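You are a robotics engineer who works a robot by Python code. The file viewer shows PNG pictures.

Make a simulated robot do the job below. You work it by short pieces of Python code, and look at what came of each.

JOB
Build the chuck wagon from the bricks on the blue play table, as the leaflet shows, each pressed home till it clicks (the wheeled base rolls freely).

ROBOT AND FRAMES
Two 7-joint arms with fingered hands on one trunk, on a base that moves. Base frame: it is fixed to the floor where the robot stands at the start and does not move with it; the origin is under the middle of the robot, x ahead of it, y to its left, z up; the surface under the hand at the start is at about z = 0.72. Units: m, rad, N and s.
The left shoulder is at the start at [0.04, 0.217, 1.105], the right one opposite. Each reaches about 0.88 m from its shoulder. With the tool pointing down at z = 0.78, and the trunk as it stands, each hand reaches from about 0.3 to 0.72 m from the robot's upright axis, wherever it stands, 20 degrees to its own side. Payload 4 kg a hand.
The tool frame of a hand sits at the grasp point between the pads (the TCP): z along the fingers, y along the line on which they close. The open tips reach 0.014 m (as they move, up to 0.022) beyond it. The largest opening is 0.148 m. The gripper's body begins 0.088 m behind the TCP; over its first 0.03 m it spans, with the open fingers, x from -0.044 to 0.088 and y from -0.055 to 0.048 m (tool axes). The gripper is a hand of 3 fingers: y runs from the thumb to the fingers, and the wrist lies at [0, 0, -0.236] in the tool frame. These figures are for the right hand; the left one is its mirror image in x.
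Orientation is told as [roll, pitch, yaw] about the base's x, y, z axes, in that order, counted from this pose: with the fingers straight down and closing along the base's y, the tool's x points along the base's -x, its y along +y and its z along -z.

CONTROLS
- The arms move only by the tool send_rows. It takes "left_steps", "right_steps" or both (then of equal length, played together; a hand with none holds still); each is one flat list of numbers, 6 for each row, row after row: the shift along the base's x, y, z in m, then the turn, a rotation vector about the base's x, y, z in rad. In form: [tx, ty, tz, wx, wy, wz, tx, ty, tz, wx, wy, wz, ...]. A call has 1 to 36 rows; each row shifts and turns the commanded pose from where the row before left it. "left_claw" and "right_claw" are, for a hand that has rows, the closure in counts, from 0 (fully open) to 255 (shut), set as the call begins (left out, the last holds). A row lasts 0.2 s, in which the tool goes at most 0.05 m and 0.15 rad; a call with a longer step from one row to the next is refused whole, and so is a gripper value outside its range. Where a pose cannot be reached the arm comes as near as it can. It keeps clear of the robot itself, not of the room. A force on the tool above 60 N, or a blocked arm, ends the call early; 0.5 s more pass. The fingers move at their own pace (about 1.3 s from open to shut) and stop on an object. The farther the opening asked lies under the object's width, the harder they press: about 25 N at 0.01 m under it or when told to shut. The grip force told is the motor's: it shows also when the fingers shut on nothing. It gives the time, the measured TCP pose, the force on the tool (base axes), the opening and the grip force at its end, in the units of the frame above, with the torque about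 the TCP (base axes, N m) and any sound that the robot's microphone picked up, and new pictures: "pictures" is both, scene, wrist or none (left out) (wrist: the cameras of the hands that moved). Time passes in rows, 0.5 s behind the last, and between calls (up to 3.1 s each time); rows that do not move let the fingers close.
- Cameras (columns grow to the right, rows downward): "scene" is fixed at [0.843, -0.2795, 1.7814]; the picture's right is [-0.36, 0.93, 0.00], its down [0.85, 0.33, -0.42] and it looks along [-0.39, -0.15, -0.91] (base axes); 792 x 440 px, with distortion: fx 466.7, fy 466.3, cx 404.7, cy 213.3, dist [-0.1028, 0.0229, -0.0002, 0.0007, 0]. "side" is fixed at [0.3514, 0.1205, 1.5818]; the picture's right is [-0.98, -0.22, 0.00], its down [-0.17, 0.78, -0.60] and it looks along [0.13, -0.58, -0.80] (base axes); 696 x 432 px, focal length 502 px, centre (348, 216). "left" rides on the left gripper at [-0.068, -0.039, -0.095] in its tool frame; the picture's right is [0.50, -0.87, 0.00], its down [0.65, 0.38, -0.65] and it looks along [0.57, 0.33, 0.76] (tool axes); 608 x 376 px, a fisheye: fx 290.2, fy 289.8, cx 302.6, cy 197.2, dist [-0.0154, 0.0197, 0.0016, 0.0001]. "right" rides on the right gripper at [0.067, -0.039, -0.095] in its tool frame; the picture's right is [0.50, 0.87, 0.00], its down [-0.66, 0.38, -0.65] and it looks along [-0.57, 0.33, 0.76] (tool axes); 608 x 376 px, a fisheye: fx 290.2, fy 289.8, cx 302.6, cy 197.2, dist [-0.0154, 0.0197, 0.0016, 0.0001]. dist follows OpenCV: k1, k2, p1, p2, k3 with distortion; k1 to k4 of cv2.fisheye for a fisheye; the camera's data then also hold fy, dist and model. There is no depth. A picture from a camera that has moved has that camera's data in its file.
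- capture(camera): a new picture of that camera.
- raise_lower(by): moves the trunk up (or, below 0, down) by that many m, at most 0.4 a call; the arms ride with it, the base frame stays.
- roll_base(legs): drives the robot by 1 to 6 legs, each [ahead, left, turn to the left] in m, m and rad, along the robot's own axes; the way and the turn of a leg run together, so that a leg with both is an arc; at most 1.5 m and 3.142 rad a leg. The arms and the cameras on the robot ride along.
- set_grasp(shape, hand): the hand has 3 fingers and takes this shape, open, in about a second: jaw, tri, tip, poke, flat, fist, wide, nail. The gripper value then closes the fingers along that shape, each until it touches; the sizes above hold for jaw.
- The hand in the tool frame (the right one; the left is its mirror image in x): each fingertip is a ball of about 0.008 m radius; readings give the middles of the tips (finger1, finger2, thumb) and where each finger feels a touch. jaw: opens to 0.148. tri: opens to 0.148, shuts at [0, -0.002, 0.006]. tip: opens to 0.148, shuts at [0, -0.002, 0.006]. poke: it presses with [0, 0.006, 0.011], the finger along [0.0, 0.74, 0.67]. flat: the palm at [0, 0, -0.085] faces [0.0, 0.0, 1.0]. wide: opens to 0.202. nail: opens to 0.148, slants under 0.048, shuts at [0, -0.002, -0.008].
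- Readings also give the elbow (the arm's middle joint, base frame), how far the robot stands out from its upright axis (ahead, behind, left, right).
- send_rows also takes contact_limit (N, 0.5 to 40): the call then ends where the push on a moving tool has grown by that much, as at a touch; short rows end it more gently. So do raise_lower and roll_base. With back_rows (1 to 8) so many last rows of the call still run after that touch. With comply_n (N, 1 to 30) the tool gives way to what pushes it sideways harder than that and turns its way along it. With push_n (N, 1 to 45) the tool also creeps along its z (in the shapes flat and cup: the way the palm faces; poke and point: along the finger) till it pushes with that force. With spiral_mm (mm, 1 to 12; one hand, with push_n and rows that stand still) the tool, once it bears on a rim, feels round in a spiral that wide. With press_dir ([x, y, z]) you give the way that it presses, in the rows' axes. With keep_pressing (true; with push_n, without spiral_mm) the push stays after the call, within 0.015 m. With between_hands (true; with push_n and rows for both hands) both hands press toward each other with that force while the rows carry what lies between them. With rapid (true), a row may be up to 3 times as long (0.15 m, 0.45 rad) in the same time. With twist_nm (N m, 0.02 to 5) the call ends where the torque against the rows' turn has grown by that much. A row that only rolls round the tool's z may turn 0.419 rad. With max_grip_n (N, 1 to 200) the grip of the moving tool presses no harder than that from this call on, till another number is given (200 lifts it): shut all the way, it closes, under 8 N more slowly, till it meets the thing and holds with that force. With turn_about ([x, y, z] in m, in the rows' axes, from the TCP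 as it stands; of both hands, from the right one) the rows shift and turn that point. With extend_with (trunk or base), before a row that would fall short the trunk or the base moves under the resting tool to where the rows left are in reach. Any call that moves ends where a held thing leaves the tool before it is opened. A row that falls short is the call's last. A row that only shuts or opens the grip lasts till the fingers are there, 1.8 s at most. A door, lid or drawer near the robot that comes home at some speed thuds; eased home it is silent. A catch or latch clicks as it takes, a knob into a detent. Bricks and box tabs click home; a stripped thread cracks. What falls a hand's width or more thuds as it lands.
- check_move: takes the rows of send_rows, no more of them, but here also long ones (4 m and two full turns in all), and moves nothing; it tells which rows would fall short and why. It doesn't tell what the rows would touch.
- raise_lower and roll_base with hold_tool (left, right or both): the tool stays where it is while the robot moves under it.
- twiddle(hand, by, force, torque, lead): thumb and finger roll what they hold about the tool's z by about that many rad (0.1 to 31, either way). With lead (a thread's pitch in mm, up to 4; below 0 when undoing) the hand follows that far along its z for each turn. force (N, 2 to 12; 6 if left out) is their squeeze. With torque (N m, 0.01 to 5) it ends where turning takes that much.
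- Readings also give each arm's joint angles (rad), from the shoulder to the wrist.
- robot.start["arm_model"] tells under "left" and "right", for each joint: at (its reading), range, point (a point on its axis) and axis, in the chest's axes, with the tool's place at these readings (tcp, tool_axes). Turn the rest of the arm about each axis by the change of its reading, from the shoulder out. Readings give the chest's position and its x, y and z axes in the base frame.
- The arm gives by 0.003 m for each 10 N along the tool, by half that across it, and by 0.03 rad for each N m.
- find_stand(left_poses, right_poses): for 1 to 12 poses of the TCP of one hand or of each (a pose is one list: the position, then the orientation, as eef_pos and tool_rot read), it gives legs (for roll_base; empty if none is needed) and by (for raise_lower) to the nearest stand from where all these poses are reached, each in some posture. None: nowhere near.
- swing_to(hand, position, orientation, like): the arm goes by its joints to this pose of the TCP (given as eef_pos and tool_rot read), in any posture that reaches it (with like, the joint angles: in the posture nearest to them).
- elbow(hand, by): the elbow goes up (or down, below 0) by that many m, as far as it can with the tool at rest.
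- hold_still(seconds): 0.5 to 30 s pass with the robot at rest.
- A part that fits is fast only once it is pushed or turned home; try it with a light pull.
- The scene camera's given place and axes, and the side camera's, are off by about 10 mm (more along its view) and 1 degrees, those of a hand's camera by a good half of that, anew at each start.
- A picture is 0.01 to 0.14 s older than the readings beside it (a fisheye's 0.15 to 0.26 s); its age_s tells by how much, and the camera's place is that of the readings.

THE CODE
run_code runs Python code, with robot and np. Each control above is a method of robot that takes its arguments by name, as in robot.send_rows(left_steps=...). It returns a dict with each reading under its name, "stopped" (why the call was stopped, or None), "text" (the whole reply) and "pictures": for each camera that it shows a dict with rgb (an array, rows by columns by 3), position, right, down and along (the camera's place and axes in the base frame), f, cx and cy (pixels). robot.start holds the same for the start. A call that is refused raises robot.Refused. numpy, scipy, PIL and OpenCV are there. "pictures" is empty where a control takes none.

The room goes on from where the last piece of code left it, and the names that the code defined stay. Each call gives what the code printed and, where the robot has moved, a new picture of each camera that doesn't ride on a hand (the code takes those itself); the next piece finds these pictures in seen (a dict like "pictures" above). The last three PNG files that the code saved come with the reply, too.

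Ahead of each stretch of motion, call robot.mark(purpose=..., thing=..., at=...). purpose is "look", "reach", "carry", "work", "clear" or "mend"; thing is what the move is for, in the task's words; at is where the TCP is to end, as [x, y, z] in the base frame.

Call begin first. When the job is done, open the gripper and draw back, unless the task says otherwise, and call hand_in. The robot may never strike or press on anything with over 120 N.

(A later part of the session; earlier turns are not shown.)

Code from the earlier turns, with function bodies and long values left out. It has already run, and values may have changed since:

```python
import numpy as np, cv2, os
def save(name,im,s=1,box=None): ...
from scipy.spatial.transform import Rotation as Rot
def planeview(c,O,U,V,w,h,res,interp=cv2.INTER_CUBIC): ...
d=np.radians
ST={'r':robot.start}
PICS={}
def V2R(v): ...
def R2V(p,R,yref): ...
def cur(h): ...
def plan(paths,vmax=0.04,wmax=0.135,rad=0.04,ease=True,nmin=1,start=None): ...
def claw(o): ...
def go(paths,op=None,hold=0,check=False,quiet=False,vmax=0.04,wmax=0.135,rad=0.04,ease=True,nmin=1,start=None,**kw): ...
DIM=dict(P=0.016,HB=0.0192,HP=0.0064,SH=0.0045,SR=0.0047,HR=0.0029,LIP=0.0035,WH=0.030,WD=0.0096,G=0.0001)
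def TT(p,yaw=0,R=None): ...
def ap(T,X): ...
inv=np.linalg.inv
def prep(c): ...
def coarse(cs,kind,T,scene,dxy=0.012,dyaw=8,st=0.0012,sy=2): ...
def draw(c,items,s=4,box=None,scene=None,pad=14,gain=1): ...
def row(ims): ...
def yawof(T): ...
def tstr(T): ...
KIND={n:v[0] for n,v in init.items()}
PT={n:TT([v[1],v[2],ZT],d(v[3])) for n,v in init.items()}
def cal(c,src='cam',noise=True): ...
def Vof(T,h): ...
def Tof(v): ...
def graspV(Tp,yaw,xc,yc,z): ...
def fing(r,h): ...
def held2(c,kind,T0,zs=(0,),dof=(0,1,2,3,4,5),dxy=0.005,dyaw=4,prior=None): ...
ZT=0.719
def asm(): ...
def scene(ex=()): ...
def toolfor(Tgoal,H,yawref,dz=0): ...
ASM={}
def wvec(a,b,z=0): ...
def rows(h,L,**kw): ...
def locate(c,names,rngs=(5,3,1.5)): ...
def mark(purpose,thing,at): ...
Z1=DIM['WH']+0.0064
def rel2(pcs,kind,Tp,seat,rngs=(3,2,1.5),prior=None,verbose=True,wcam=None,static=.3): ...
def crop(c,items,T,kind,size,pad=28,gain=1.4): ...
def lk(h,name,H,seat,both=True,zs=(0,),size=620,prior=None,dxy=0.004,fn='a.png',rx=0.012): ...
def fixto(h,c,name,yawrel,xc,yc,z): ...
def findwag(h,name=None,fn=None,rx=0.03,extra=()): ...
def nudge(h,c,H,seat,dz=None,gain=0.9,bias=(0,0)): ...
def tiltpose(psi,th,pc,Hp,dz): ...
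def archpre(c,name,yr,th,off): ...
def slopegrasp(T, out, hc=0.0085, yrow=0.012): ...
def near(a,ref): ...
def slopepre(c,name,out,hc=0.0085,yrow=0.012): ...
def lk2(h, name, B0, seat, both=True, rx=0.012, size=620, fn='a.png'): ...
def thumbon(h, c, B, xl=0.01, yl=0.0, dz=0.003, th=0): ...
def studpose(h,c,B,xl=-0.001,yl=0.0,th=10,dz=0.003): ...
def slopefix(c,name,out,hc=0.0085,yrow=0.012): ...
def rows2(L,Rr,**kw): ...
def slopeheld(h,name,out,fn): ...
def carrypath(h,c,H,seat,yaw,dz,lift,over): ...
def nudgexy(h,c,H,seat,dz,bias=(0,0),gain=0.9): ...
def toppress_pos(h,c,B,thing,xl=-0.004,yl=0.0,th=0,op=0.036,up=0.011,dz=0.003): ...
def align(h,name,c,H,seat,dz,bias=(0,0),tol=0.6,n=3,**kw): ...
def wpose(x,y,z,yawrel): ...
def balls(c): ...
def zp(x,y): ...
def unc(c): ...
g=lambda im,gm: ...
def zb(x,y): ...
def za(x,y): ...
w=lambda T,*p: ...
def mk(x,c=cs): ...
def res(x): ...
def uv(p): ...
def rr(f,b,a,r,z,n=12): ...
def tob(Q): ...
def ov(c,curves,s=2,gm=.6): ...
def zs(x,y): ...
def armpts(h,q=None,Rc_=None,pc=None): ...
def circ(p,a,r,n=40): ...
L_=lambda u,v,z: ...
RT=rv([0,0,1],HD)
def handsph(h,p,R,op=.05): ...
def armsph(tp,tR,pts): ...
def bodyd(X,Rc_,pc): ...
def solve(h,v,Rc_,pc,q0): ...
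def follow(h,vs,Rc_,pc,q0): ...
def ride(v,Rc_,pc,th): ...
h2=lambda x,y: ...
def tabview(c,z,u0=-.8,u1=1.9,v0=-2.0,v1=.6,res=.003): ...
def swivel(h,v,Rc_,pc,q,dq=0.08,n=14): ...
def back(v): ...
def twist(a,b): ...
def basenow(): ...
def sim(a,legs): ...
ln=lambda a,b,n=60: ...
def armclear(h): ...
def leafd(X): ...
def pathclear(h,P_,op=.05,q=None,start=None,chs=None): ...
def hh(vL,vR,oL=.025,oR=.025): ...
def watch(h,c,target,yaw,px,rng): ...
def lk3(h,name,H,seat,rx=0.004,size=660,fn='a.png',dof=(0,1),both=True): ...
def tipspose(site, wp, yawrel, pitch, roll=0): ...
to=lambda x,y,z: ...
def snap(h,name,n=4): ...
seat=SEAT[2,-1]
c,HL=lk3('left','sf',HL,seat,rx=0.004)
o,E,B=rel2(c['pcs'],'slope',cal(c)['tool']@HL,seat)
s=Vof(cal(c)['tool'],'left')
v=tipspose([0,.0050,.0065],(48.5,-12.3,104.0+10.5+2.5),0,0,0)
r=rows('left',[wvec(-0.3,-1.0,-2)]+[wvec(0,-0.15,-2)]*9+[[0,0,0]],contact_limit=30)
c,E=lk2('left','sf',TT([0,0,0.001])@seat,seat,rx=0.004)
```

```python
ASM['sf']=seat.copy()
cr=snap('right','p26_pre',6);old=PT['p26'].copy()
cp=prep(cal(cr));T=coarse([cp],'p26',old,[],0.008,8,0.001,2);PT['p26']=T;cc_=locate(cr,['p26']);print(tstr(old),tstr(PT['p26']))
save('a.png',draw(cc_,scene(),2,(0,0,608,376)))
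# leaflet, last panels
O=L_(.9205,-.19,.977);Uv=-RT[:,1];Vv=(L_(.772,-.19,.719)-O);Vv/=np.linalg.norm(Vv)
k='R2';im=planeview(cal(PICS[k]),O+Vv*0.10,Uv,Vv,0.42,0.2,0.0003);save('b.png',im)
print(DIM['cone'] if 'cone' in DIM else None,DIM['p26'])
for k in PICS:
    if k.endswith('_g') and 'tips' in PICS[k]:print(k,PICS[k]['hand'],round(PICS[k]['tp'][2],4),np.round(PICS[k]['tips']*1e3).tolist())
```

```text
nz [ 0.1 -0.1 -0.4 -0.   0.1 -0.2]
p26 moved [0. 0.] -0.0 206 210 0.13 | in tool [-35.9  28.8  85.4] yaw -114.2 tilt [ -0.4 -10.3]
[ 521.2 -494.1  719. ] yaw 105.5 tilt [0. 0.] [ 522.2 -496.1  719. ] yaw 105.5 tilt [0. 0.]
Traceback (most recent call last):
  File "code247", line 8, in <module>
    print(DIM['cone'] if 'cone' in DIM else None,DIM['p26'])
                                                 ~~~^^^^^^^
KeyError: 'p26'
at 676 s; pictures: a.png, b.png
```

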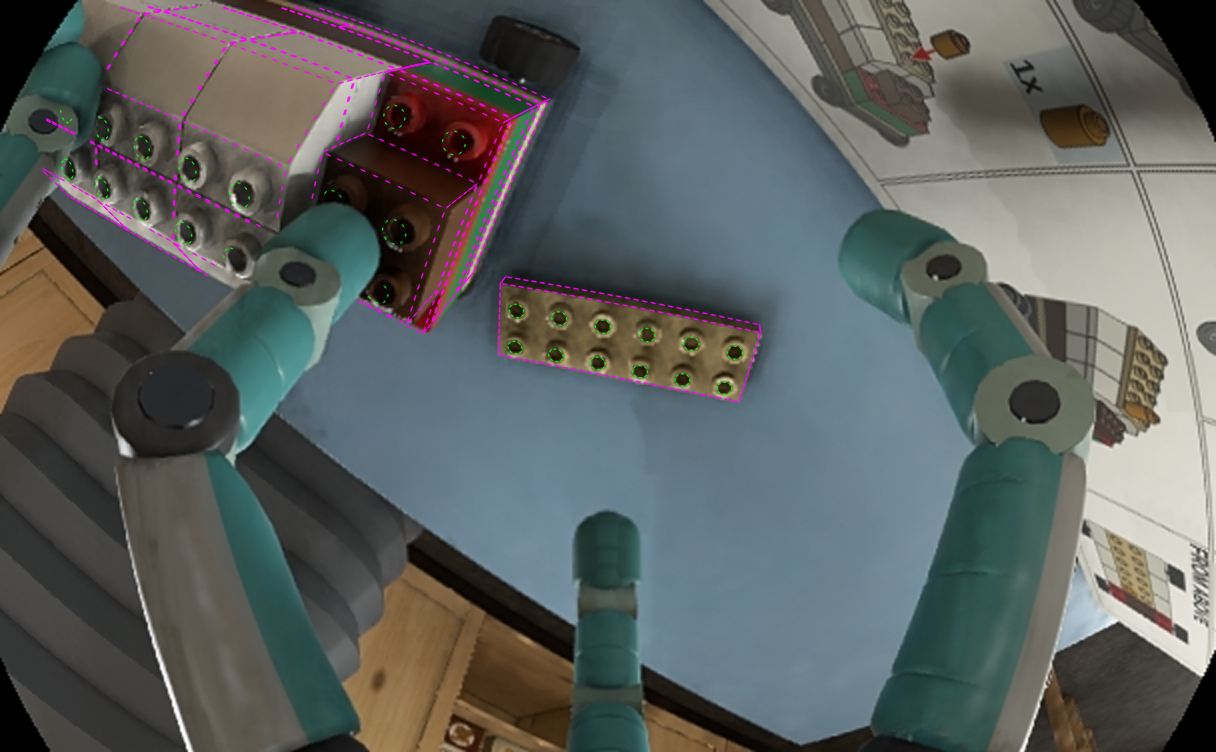

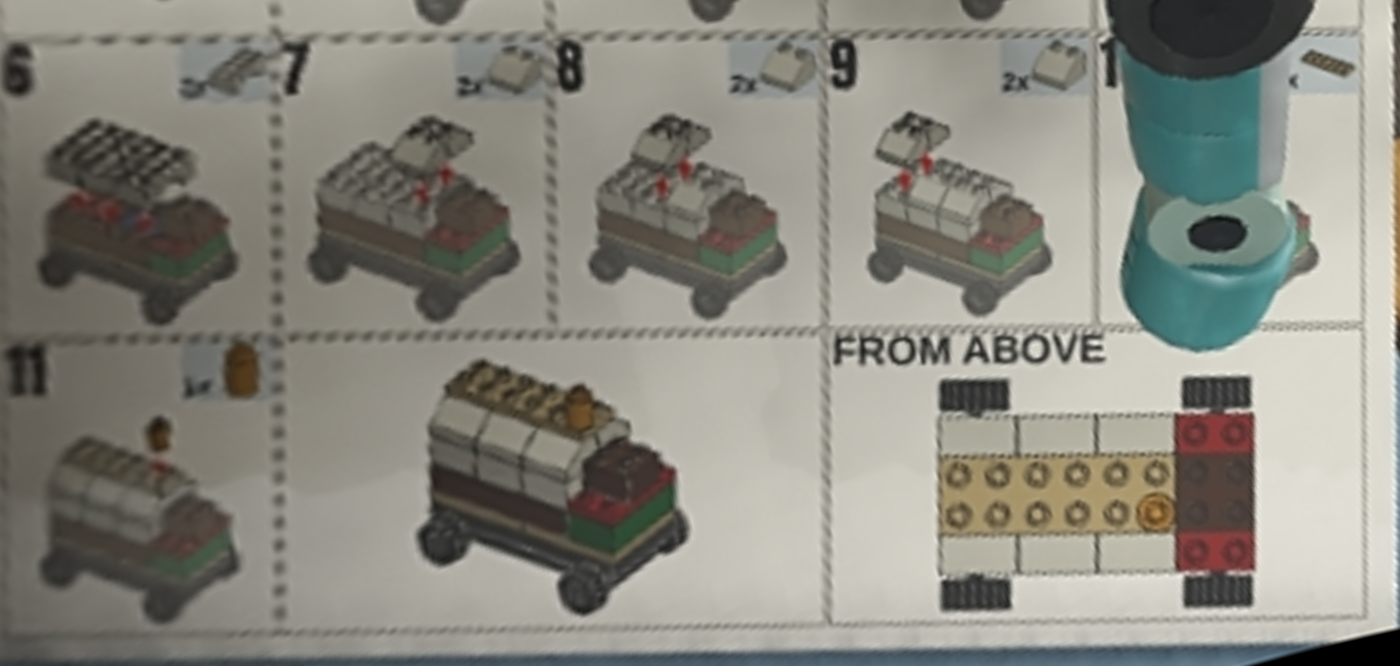

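```python
yP=yawof(PT['p26']);gP=graspV(PT['p26'],yP,0,-0.008,0.7355);print(gP)
sL=cur('left');sR=cur('right')
wL=wpose(168,-4,160,0)
mark('clear','white slope',wL)
r=rows('left',[wvec(0,-0.7,4),wvec(0,-0.5,5),wvec(0,0,8)])
sL=cur('left')
P_={'left':[sL+np.r_[wvec(8,0,14),0,0,0],wL],'right':[sR+np.r_[wvec(-2,0,22),0,0,0],np.r_[gP[:3]+wvec(-14,0,75),gP[3]+d(25),0,0],gP+[0,0,0.04,d(3),0,0],gP+[0,0,0.012,0,0,0]]}
def trace(P_,**kw):
    rw,ends=plan(P_,**kw);vs={h:[cur(h)] for h in P_}
    for h in P_:
        T=Tof(vs[h][0])
        for x in rw[h]:
            T=TT(T[:3,3]+x[:3],R=Rot.from_rotvec(x[3:]).as_matrix()@T[:3,:3]);vs[h].append(R2V(T[:3,3],T[:3,:3],vs[h][-1][3]))
    return vs
def wagd(X):
    Y=ap(inv(PT['wagon']),X)*1e3;box=lambda c,hs:np.linalg.norm(np.maximum(np.abs(Y-c)-np.array(hs),0),axis=1)
    return np.minimum.reduce([box([16,0,55],[48,16,56]),box([0,0,45],[64,32,42]),box([0,0,12],[62,47,12])])*1e-3
vs=trace(P_,vmax=0.03,rad=0.02)
print([round(min((wagd(handsph('right',b[:3],V2R(b),o)[0])-handsph('right',b[:3],V2R(b),o)[1]).min() for o in(.11,.07))*1e3) for b in vs['right']])
print([round((leafd(handsph('right',b[:3],V2R(b),.09)[0])-handsph('right',b[:3],V2R(b),.09)[1]).min()*1e3) for b in vs['right']])
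rc=go(P_,check=True,vmax=0.03,rad=0.02)
```

```text
[ 0.5144612  -0.49819557  0.7355      1.84083772  0.          0.        ]
t=676.7 stopped=None
  left p [ 0.5957 -0.3326  0.8398] rot [-0.3 -0.3 86.1] F [1.1, 0.8, 0.9] open 0.0001 gf 14.9 q [ 1.42  0.37 -1.89  1.8  -2.24  1.48  1.35]
[-5, 8, 10, 6, 3, 6, 13, 19, 17, 18, 20, 21]
[48, 55, 65, 72, 80, 88, 94, 94, 91, 81, 69, 65]
11 rows: every row is in reach
left fingertips at the last pose, as now bent (base frame): [[0.582, -0.204, 0.873], [0.582, -0.215, 0.873], [0.591, -0.21, 0.873]]
right fingertips at the last pose, as now bent (base frame): [[0.497, -0.559, 0.737], [0.469, -0.455, 0.738], [0.574, -0.482, 0.735]]
at 677 s; pictures: scene, side
```

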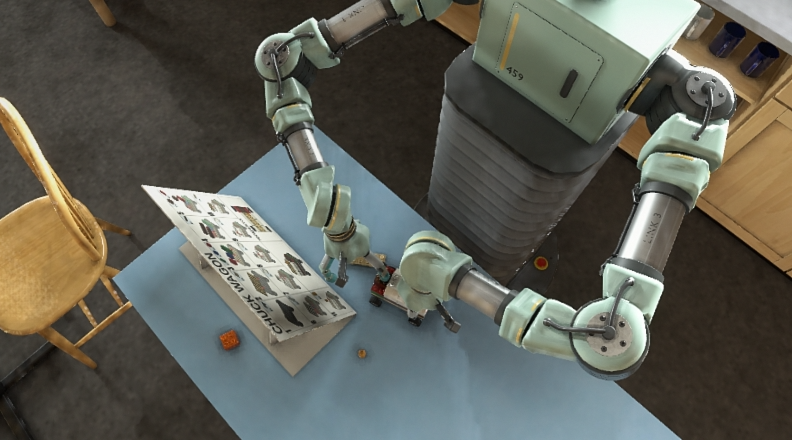

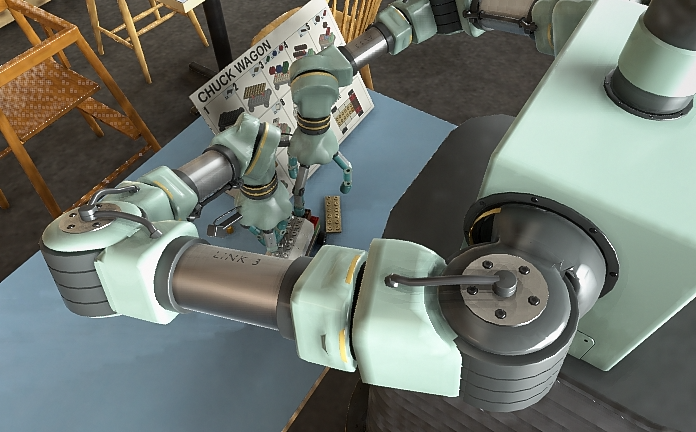

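```python
mark('reach','tan 2x6 plate',gP)
r=rows2([wvec(1,0,4),wvec(3,0,8),wvec(8,0,8)],[wvec(0,0,4),wvec(-0.5,0,8),wvec(-4,0,14)])
sR=cur('right')
P_={'left':[wL],'right':[np.r_[gP[:3]+wvec(-16,0,85),gP[3]+d(28),0,0],gP+[0,0,0.04,d(3),0,0],gP+[0,0,0.011,0,0,0]]}
vs=trace(P_,vmax=0.03,rad=0.02)
print([round(min((wagd(handsph('right',b[:3],V2R(b),o)[0])-handsph('right',b[:3],V2R(b),o)[1]).min() for o in(.08,.07))*1e3) for b in vs['right']])
r=go(P_,op={'left':0.11,'right':0.07},vmax=0.03,rad=0.02)
c=snap('right','p26_r');old=PT['p26'].copy();cc_=locate(c,['p26']);print(np.round(c['tips']*1e3,1))
save('a.png',draw(cc_,scene(),3,(130,40,480,320),gain=1.2))
pre=fixto('right',c,'p26',0,0,-0.008,0.7355);print(np.round(pre*1e3,1))
```

```text
t=677.9 stopped=None
  left p [ 0.5962 -0.3203  0.8595] rot [-0.3 -0.3 86.1] F [0.1, 0.4, -0.1] open 0.0001 gf 15.3 q [ 1.46  0.41 -1.88  1.86 -2.23  1.51  1.36]
  right p [ 0.5593 -0.4942  0.8296] rot [ -8.9  -0.9 171.5] F [0.9, -0.4, -0.3] open 0.1089 gf 0.0 q [ 1.24  0.53 -1.64  1.71 -2.23  1.49 -1.02]
[14, 14, 14, 17, 21, 25, 29, 27, 22, 23, 22, 23]
t=680.8 stopped=None
  left p [ 0.5856 -0.2082  0.8794] rot [ 0.2 -0.2 86.6] F [-0.2, 0.4, -0.9] open 0.1072 gf 0.1 q [ 1.49  0.72 -1.93  2.14 -2.3   1.49  1.35]
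  right p [ 0.5132 -0.4984  0.7459] rot [  0.2   0.2 105.5] F [-0.5, 0.4, -0.4] open 0.0694 gf 0.1 q [ 0.96  0.5  -1.57  1.71 -2.64  1.64  0.14]
   miss mm [0.  1.3 0.4] deg [0.4  0.18 0.16]
   miss mm [-1.3 -0.2 -0.6] deg [ 0.07 -0.27  0.1 ]
nz [-0.1 -0.5 -0.4  0.5  0.1  0.1]
p26 moved [0. 0.] 0.0 201 218 0.21 | in tool [ 0.5 -8.9 26.6] yaw -180.0 tilt [0.1 0.1]
[[ 36.8  21.6   5.4]
 [-37.2  22.4   5.7]
 [ -0.1 -43.    5.8]]
[  1.   -0.3 -10.2   0.    0.   -0.6]
at 681 s; pictures: scene, side, a.png
```

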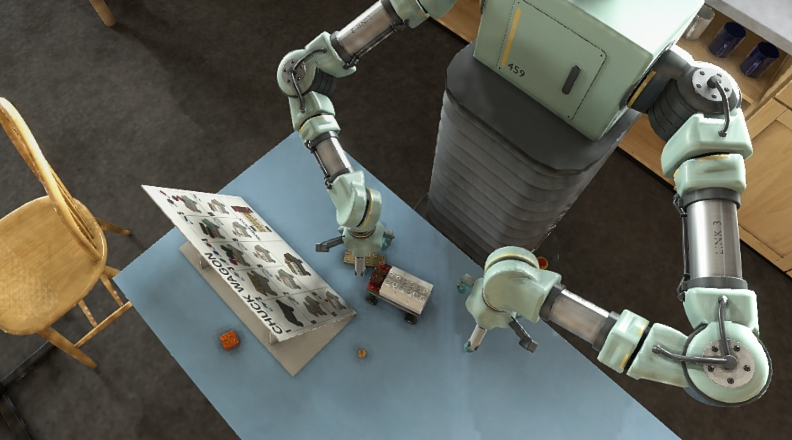

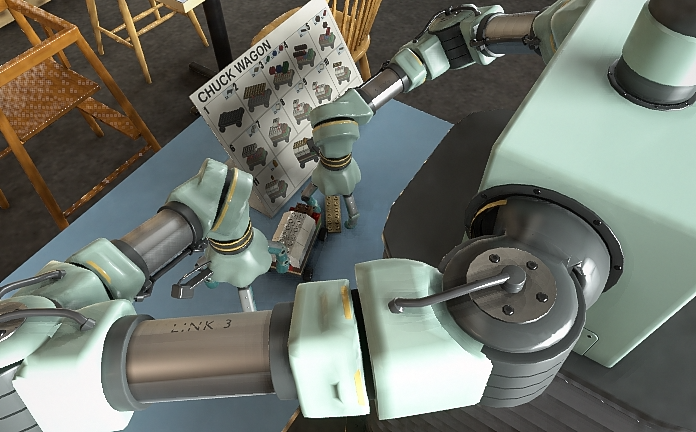

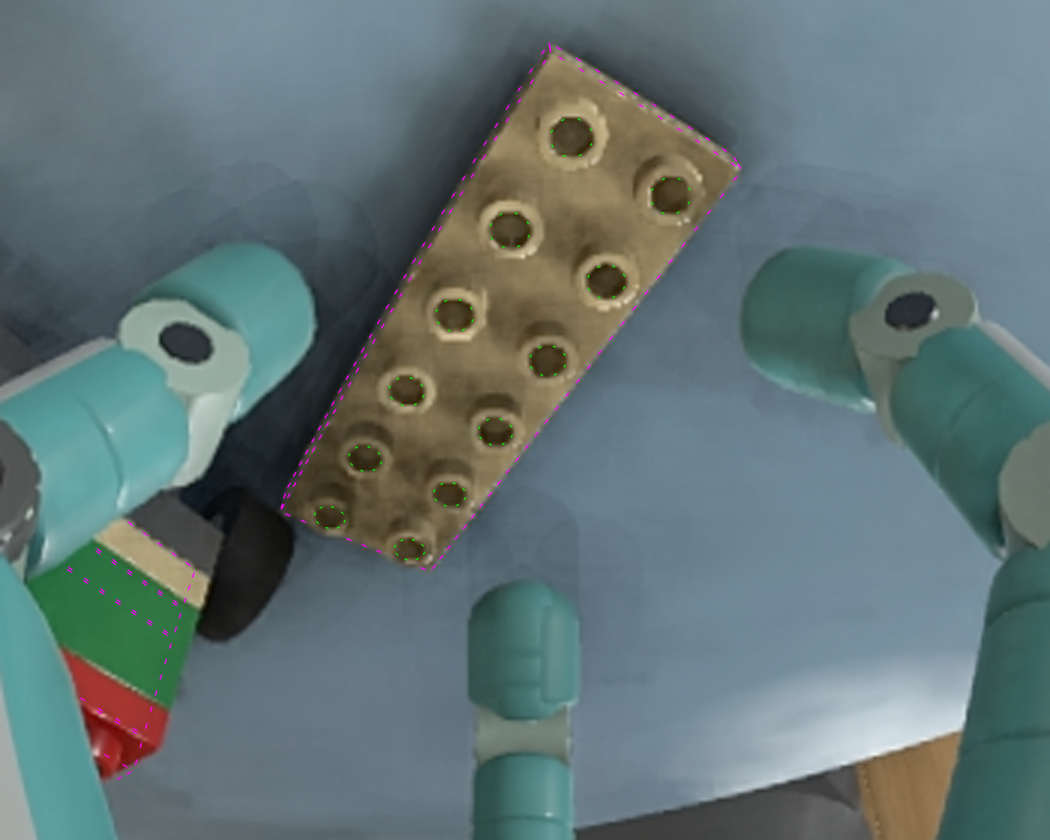

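```python
findwag('left',fn='c.png')
print('plate corner in wagon frame',np.round(ap(inv(PT['wagon'])@PT['p26'],np.array([[.048,-.016,0],[.048,.016,0]]))*1e3,1))
pre[2]=0
r=rows('right',[pre+[0,0,-0.005,0,0,0],[0,0,-0.003],[0,0,-0.0015],[0,0,-0.001],[0,0,-0.001]],contact_limit=4);fing(r,'right')
r=rows('right',[[0,0,0]],right_claw=255,max_grip_n=15);fing(r,'right')
k=0
while r['right_gripper_force']<9 and k<2: r=rows('right',[[0,0,0]]);k+=1
mark('carry','tan 2x6 plate',np.ravel(ap(PT['wagon'],np.array([.016,0,.112]))))
H0=inv(Tof(cur('right')))@PT['p26']
r=rows('right',[wvec(-2,0,2),wvec(-3,0,6)]);fing(r,'right')
c=snap('right','p26_g');HR,inf,cc2=held2(c,'p26',H0,(0,-.002,.002),dxy=0.005);print(tstr(HR),inf)
save('a.png',draw(cc2,[('p26',HR)],3,(130,20,480,300),gain=1.2));print('world z',(cal(c)['tool']@HR)[2,3]-ZT)
```

```text
scan -10 mm score 6046 next 5037 at -17 median 4498
wagon [ 570.4 -387.3  719. ] yaw 85.9 tilt [0. 0.] moved [-0.47 -0.21 -0.28 -0.  ] sd [1.1  1.16 0.18] n 894/1031 med 0.37 nz [-0.   0.1 -0.2  6.1  0.6  0.1]
plate corner in wagon frame [[-61.3  41.3   0. ]
 [-72.   71.5   0. ]]
t=682.2 stopped=None
  right p [ 0.5141 -0.4977  0.7348] rot [  0.3   0.2 105.5] F [0.0, 0.5, 1.0] open 0.0694 gf 0.1 q [ 0.95  0.49 -1.57  1.67 -2.64  1.62  0.13]
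{'right_fingertips': [[0.0368, 0.0216, 0.0054], [-0.0372, 0.0224, 0.0057], [-0.0001, -0.043, 0.0058]], 'right_touch': [None, [-0.0399, 0.0181, 0.0151], None]}
t=683.8 stopped=None
  right p [ 0.5136 -0.4977  0.7352] rot [  0.3   0.2 105.5] F [-1.5, 0.2, 3.4] open 0.0343 gf 0.2 q [ 0.95  0.49 -1.57  1.67 -2.64  1.62  0.13]
{'right_fingertips': [[0.0195, 0.011, 0.0067], [-0.0202, 0.0121, 0.006], [-0.0001, -0.0308, 0.0065]], 'right_touch': [[0.0187, 0.0056, 0.009], [-0.0187, 0.006, 0.0114], [0.0006, -0.0261, 0.0102]]}
t=684.8 stopped=None
  right p [ 0.5137 -0.4976  0.7366] rot [  0.3   0.2 105.5] F [-1.5, -0.2, 5.0] open 0.0282 gf 0.1 q [ 0.95  0.49 -1.57  1.68 -2.64  1.62  0.13]
t=685.6 stopped=None
  right p [ 0.5139 -0.4966  0.7361] rot [  0.1   0.2 105.5] F [-1.2, -0.7, 5.7] open 0.0239 gf 5.3 q [ 0.95  0.49 -1.57  1.68 -2.64  1.62  0.13]
t=686.6 stopped=None
  right p [ 0.5144 -0.5019  0.7421] rot [  0.3   0.2 105.5] F [-0.5, -0.4, 0.5] open 0.0215 gf 8.2 q [ 0.96  0.5  -1.57  1.69 -2.63  1.63  0.13]
{'right_fingertips': [[0.0066, 0.0033, 0.0055], [-0.0058, 0.0027, 0.0059], [0.0005, -0.0318, 0.0051]], 'right_touch': [None, None, [0.0001, -0.0324, 0.0141]]}
[ -0.1 -13.9  19.6] yaw -175.2 tilt [0.2 3.3] {'n': 80, 'tot': 174, 'med': 0.38, 'sd': array([0.24, 0.15, 0.53, 0.58, 0.43, 0.15])}
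world z 0.003021228086336869
at 687 s; pictures: scene, side, c.png, a.png
```

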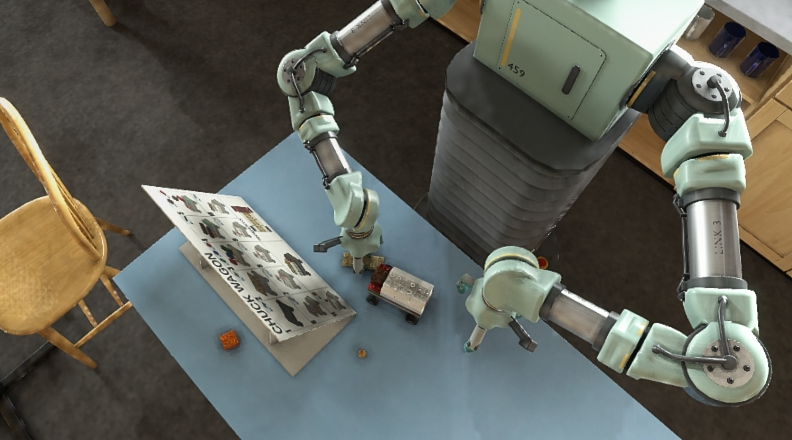

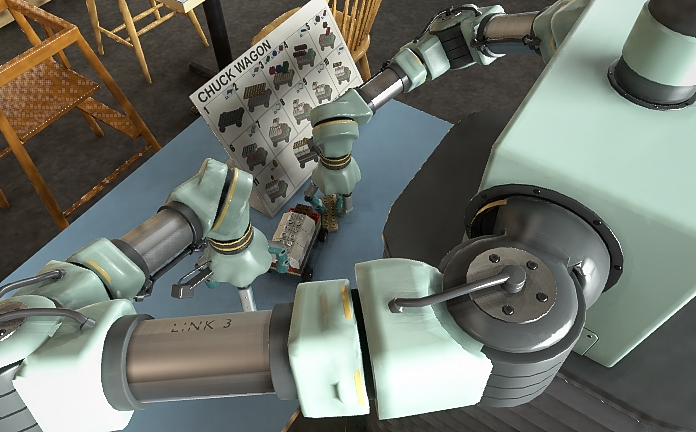

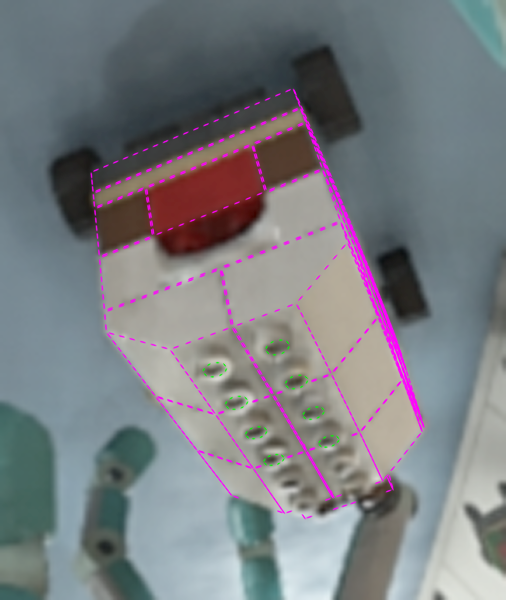

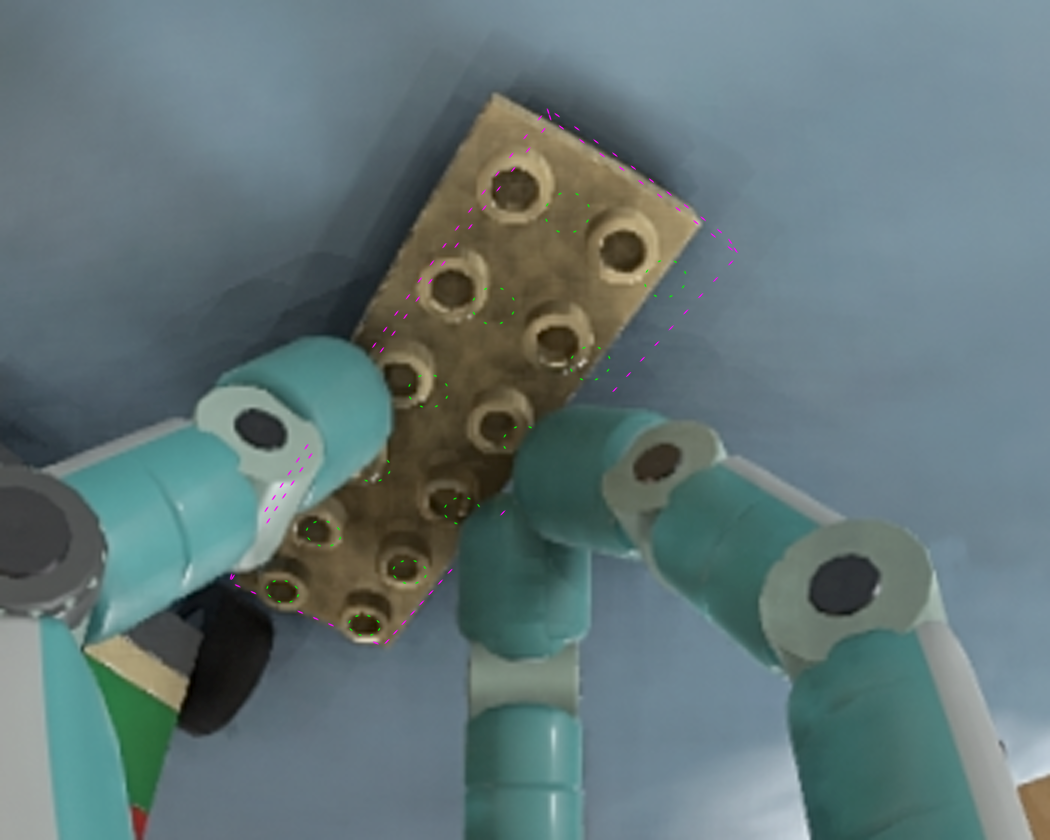

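```python
c=snap('right','p26_g2',6);print(np.round(c['tips']*1e3,1),ST['r']['right_gripper_force'],ST['r']['right_opening'],ST['r'].get('right_touch'))
for z in(0.016,0.0195,0.023):
    H0=TT([0,-0.018,z],R=np.diag([1,-1,-1.])@Rot.from_rotvec([0,0,np.pi]).as_matrix())
    H,inf,cc2=held2(c,'p26',H0,(0,),dxy=0.006);print(tstr(H),inf['n'],inf['tot'],inf['med'],'world',tstr(cal(c)['tool']@H))
HR=H
save('a.png',draw(cc2,[('p26',HR)],3,(130,20,480,300),gain=1.2))
for k in PICS:
    if k.endswith('_g') and 'tips' in PICS[k]:print(k,PICS[k]['hand'],round(PICS[k]['tp'][2],4),np.round(PICS[k]['tips']*1e3).tolist())
cl=snap('left','Lw');save('b.png',cl,2)
```

```text
[[  6.6   3.3   5.5]
 [ -5.8   2.7   5.9]
 [  0.5 -31.8   5.1]] 8.2 0.0215 [None, None, [0.0001, -0.0324, 0.0141]]
[ -0.7 -16.6  20.3] yaw 179.8 tilt [ 0.6 -1.1] 161 176 0.25 world [ 529.9 -496.7  721.2] yaw 105.7 tilt [ 1.4 -0. ]
[ -0.7 -16.6  20.3] yaw 179.8 tilt [ 0.6 -1.1] 162 176 0.24 world [ 529.9 -496.7  721.2] yaw 105.7 tilt [ 1.4 -0. ]
[ -0.7 -16.6  20.3] yaw 179.8 tilt [ 0.6 -1.1] 162 176 0.24 world [ 529.9 -496.7  721.2] yaw 105.7 tilt [ 1.4 -0. ]
red_g right 0.7396 [[19.0, 10.0, 6.0], [-21.0, 11.0, 5.0], [-0.0, -17.0, 4.0]]
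blue_g right 0.7412 [[20.0, 10.0, 4.0], [-20.0, 10.0, 5.0], [-0.0, -16.0, 4.0]]
green_g right 0.7399 [[37.0, 20.0, 5.0], [-37.0, 20.0, 6.0], [0.0, -3.0, 3.0]]
rel_g right 0.7745 [[46.0, 26.0, 6.0], [-46.0, 27.0, 6.0], [0.0, -52.0, 6.0]]
n16_g right 0.7481 [[5.0, 8.0, 3.0], [-5.0, 8.0, 3.0], [1.0, -16.0, 5.0]]
f16_g left 0.7491 [[-7.0, 8.0, 2.0], [5.0, 8.0, 3.0], [0.0, -19.0, 5.0]]
rplate_g right 0.7429 [[18.0, 8.0, 4.0], [-19.0, 9.0, 5.0], [-1.0, -15.0, 3.0]]
brown_g right 0.7486 [[21.0, 11.0, 5.0], [-21.0, 11.0, 5.0], [0.0, -18.0, 4.0]]
archn_g left 0.7506 [[-36.0, 11.0, 4.0], [36.0, 12.0, 4.0], [-0.0, -22.0, 0.0]]
archm_g left 0.7506 [[-36.0, 11.0, 5.0], [37.0, 11.0, 4.0], [-0.0, -22.0, 0.0]]
archf_g left 0.7503 [[-37.0, 13.0, 5.0], [37.0, 13.0, 5.0], [0.0, -26.0, 2.0]]
sa_g left 0.7596 [[-20.0, 6.0, 5.0], [20.0, 7.0, 5.0], [-0.0, -12.0, 2.0]]
sc_g right 0.7601 [[20.0, 6.0, 5.0], [-18.0, 4.0, 5.0], [-0.0, -11.0, 2.0]]
sb_g left 0.8583 [[-19.0, 5.0, 6.0], [21.0, 7.0, 5.0], [0.0, -12.0, 2.0]]
sd_g right 0.7591 [[20.0, 7.0, 5.0], [-18.0, 4.0, 5.0], [0.0, -10.0, 2.0]]
se_g right 1.0294 [[19.0, 6.0, 4.0], [-19.0, 5.0, 5.0], [-0.0, -8.0, 3.0]]
sf_g left 1.0762 [[-20.0, 8.0, 5.0], [18.0, 5.0, 5.0], [1.0, -11.0, 2.0]]
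p26_g right 0.7421 [[7.0, 3.0, 6.0], [-6.0, 3.0, 6.0], [0.0, -32.0, 5.0]]
at 687 s; pictures: a.png, b.png
```

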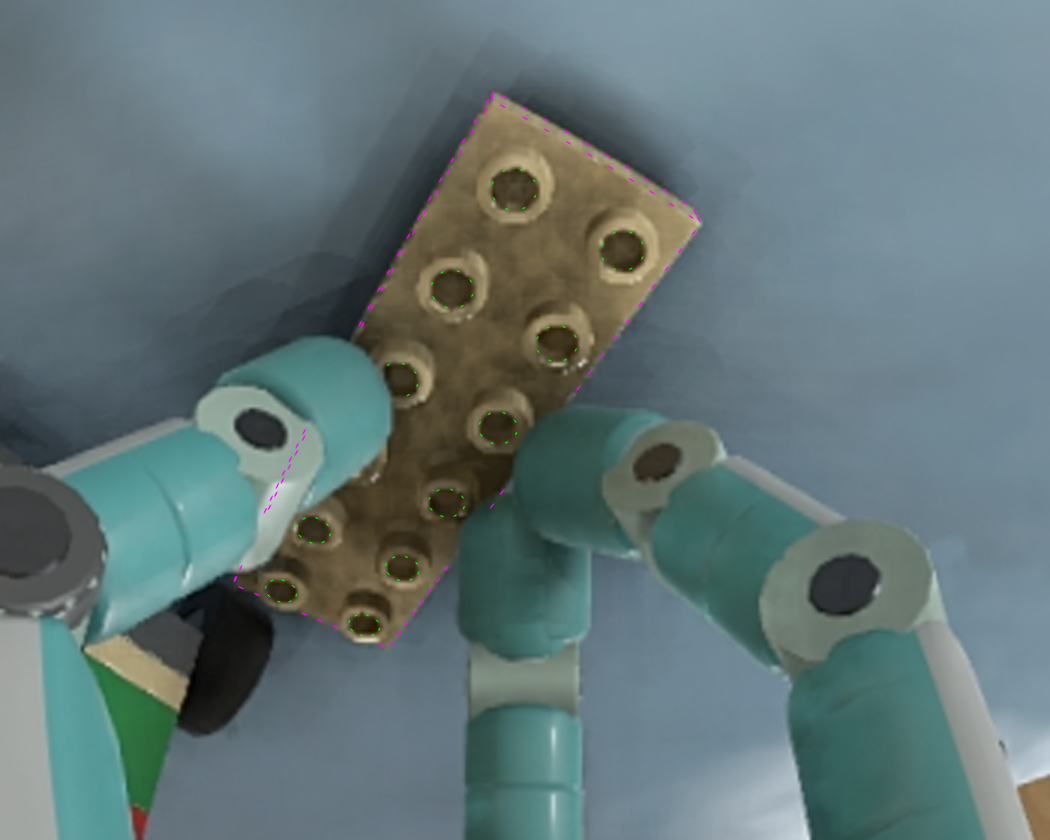

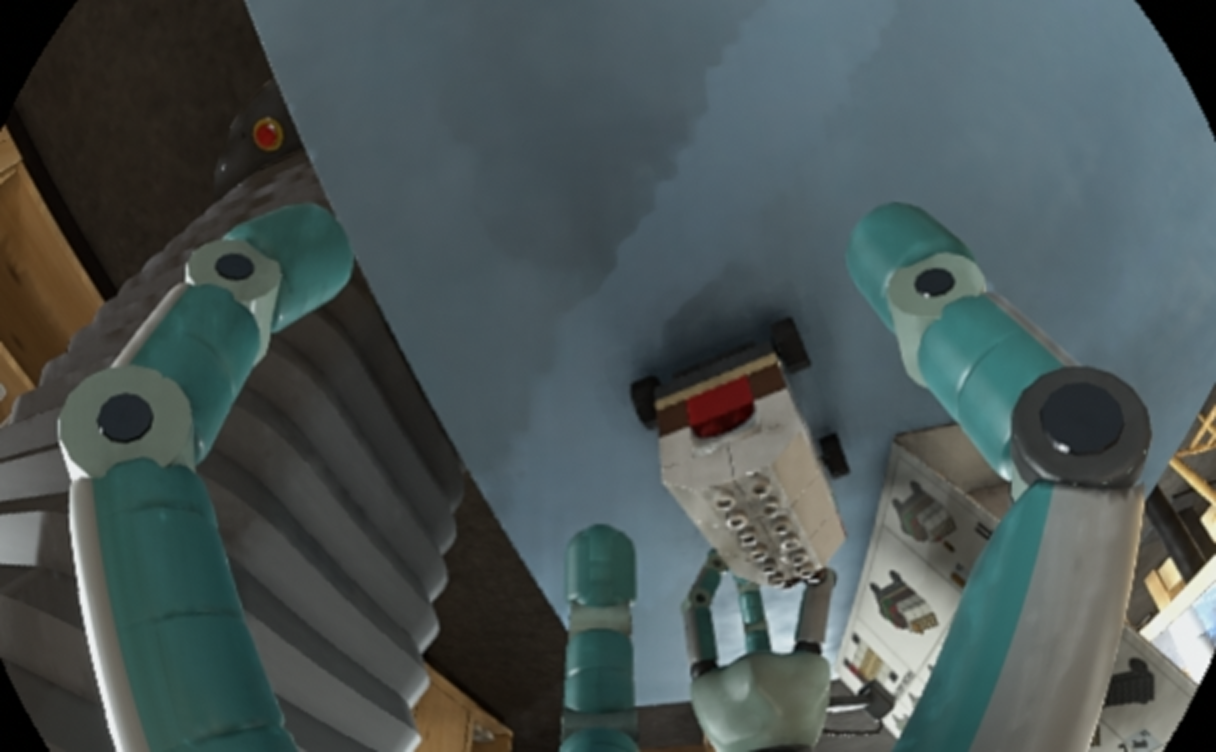

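```python
r=rows('right',[wvec(-1,0,3),wvec(-2,0,5)]);fing(r,'right')
for k in range(2):
    c=snap('right','p26_g3',6);H,inf,cc2=held2(c,'p26',HR,(0,.004,.008),dxy=0.003);print(ST['r']['t'],tstr(H),inf['n'],inf['tot'],inf['med'],'world',tstr(cal(c)['tool']@H),ST['r']['right_gripper_force'])
HR=H
save('a.png',draw(cc2,[('p26',HR)],3,(130,20,480,300),gain=1.2))
```

```text
t=687.7 stopped=None
  right p [ 0.5127 -0.5045  0.7501] rot [  0.3   0.2 105.5] F [-0.4, 0.4, -0.6] open 0.022 gf 15.1 q [ 0.98  0.52 -1.57  1.71 -2.63  1.64  0.12]
{'right_fingertips': [[0.0046, 0.0027, 0.0063], [-0.0067, 0.0043, 0.006], [0.0, -0.0304, 0.0058]], 'right_touch': [None, None, [0.0, -0.0318, 0.0136]]}
687.7 [ -0.7 -16.6  20. ] yaw 180.0 tilt [ 0.4 -1.4] 160 172 0.3 world [ 528.9 -499.9  729.4] yaw 105.6 tilt [1.7 0.2] 15.1
687.7 [ -0.7 -16.6  20. ] yaw 180.0 tilt [ 0.4 -1.4] 162 174 0.29 world [ 528.9 -499.9  729.5] yaw 105.6 tilt [1.7 0.2] 15.1
at 688 s; pictures: scene, side, a.png
```

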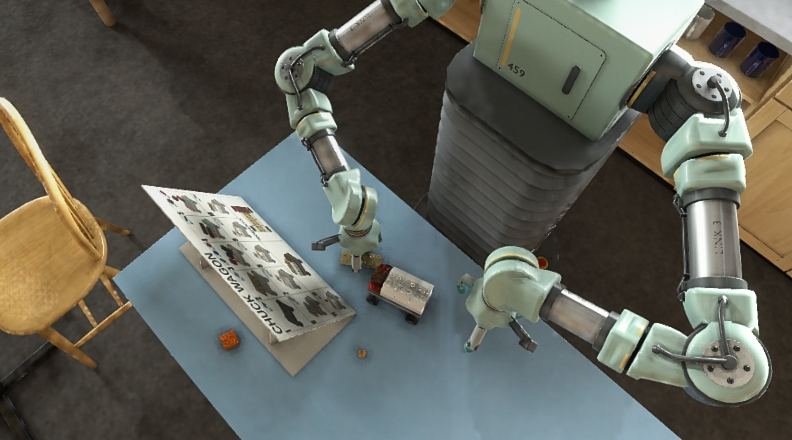

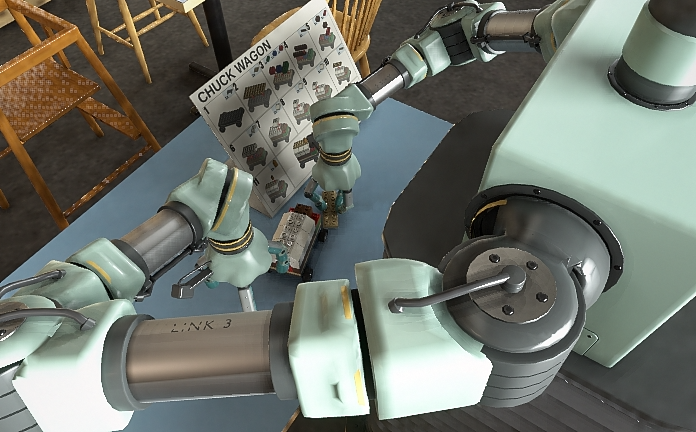

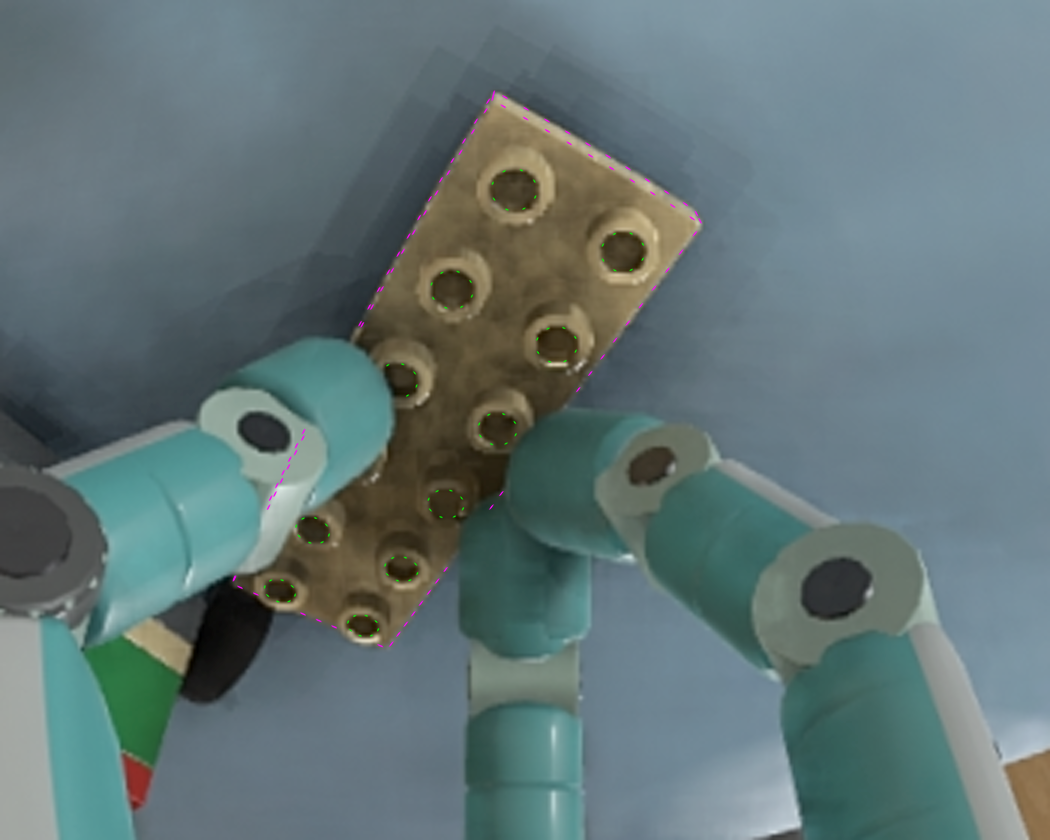

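```python
PT.pop('p26');seat=TT([.016,0,Z1+.0576]);KIND['p26']='p26'
v=toolfor(PT['wagon']@seat,HR,d(86),0.013);v[4:]*=0.6;print(np.round(v,4),np.degrees(v[3:]))
s=cur('right');a=s+np.r_[wvec(-10,8,30),0,0,0];b=s+np.r_[wvec(-6,4,0),-d(4),0,0];b[2]=v[2]+0.022
P_={'right':[a,b,v+[0,0,0.02,0,0,0],v]}
vs=trace(P_,vmax=0.03,rad=0.02)
crn=np.array([[x,y,0] for x in(-.048,0,.048) for y in(-.016,.016)])
print([round(wagd(ap(Tof(b)@HR,crn)).min()*1e3) for b in vs['right']],round(hh(cur('left'),v,.11,.03),3))
mark('carry','tan 2x6 plate',v)
r=go(P_,vmax=0.03,rad=0.02);fing(r,'right')
c,HR=lk('right','p26',HR,seat,rx=0.012)
```

```text
[ 0.5544 -0.3707  0.8473  1.4987 -0.0052 -0.0141] [85.86941762 -0.29608942 -0.81000708]
[2, 7, 14, 12, 24, 34, 19, 18, 18, 17, 6, 0] 0.023
t=690.8 stopped=None
  right p [ 0.5559 -0.3712  0.8474] rot [-0.9 -0.2 85.6] F [-0.4, 0.3, 0.2] open 0.0217 gf 15.4 q [ 1.2   0.21 -1.61  1.74 -2.55  1.83  0.69]
   miss mm [ 1.5 -0.5  0.1] deg [-0.27  0.46 -0.06]
{'right_fingertips': [[0.0046, 0.0027, 0.0063], [-0.0066, 0.0041, 0.0046], [0.0, -0.0304, 0.0058]], 'right_touch': [None, None, [-0.0011, -0.0319, 0.014]]}
 wagon [ 570.8 -385.   719. ] yaw 85.9 tilt [0. 0.] moved [ 2.3 -0.2]
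 OFF [-3.03 -0.99 11.14] yaw -0.56 tilt [-1.  0.] sd [0.12 0.1  0.21 0.4  0.23 0.1 ] fit [(166, 178, 0.27), (76, 90, 0.22)]
 in hand [ -1.1 -16.2  20.7] yaw -179.8 tilt [ 0.9 -1. ]
at 691 s; pictures: scene, side, a.png
```

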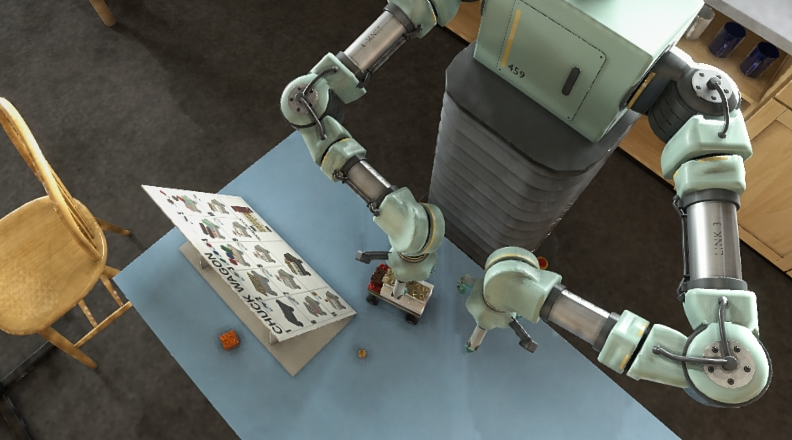

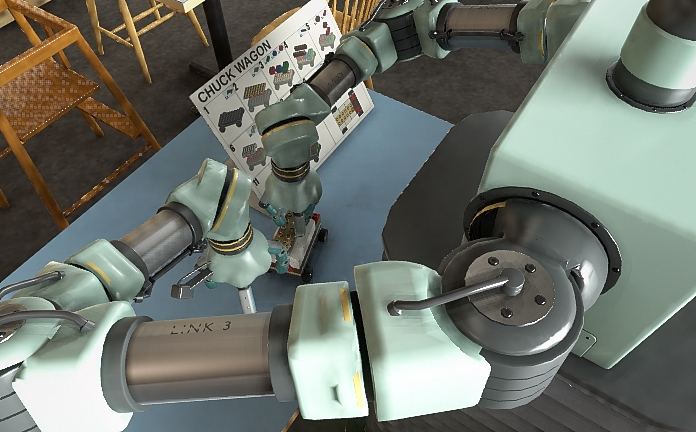

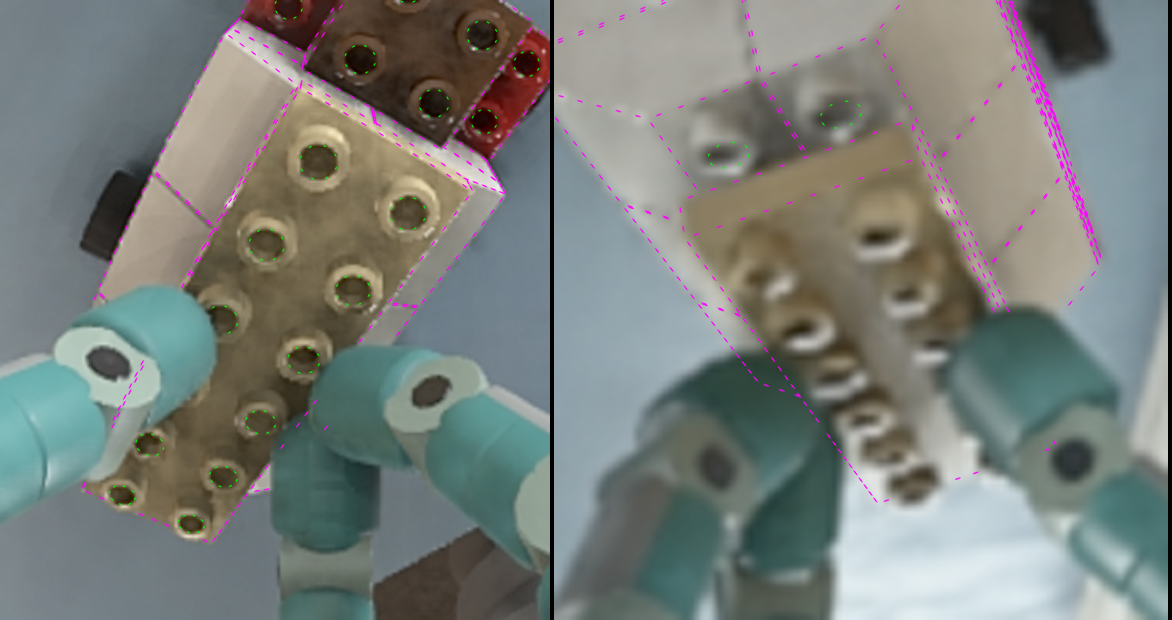

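```python
st=nudge('right',c,HR,seat,dz=0.0068,gain=0.95);print(np.round(st*1e3,1))
r=rows('right',[st*0.6,st*0.4])
c,HR=lk('right','p26',HR,seat,rx=0.004)
```

```text
[ -0.7   3.1  -4.3 -17.2   2.    9.8]
t=691.8 stopped=None
  right p [ 0.5551 -0.37    0.8427] rot [-0.9  1.  86.2] F [-0.4, -0.4, 0.6] open 0.0217 gf 14.7 q [ 1.2   0.19 -1.63  1.73 -2.56  1.84  0.69]
 wagon [ 570.9 -385.5  719. ] yaw 86.0 tilt [0. 0.] moved [-0.5 -0.2]
 OFF [-0.53  0.48  7.58] yaw -0.09 tilt [ 0.1 -0.2] sd [0.1  0.09 0.18 0.39 0.2  0.1 ] fit [(165, 177, 0.27), (78, 91, 0.18)]
 in hand [ -1.1 -16.2  20.7] yaw -179.9 tilt [ 0.8 -1.1]
at 692 s; pictures: scene, side, a.png
```

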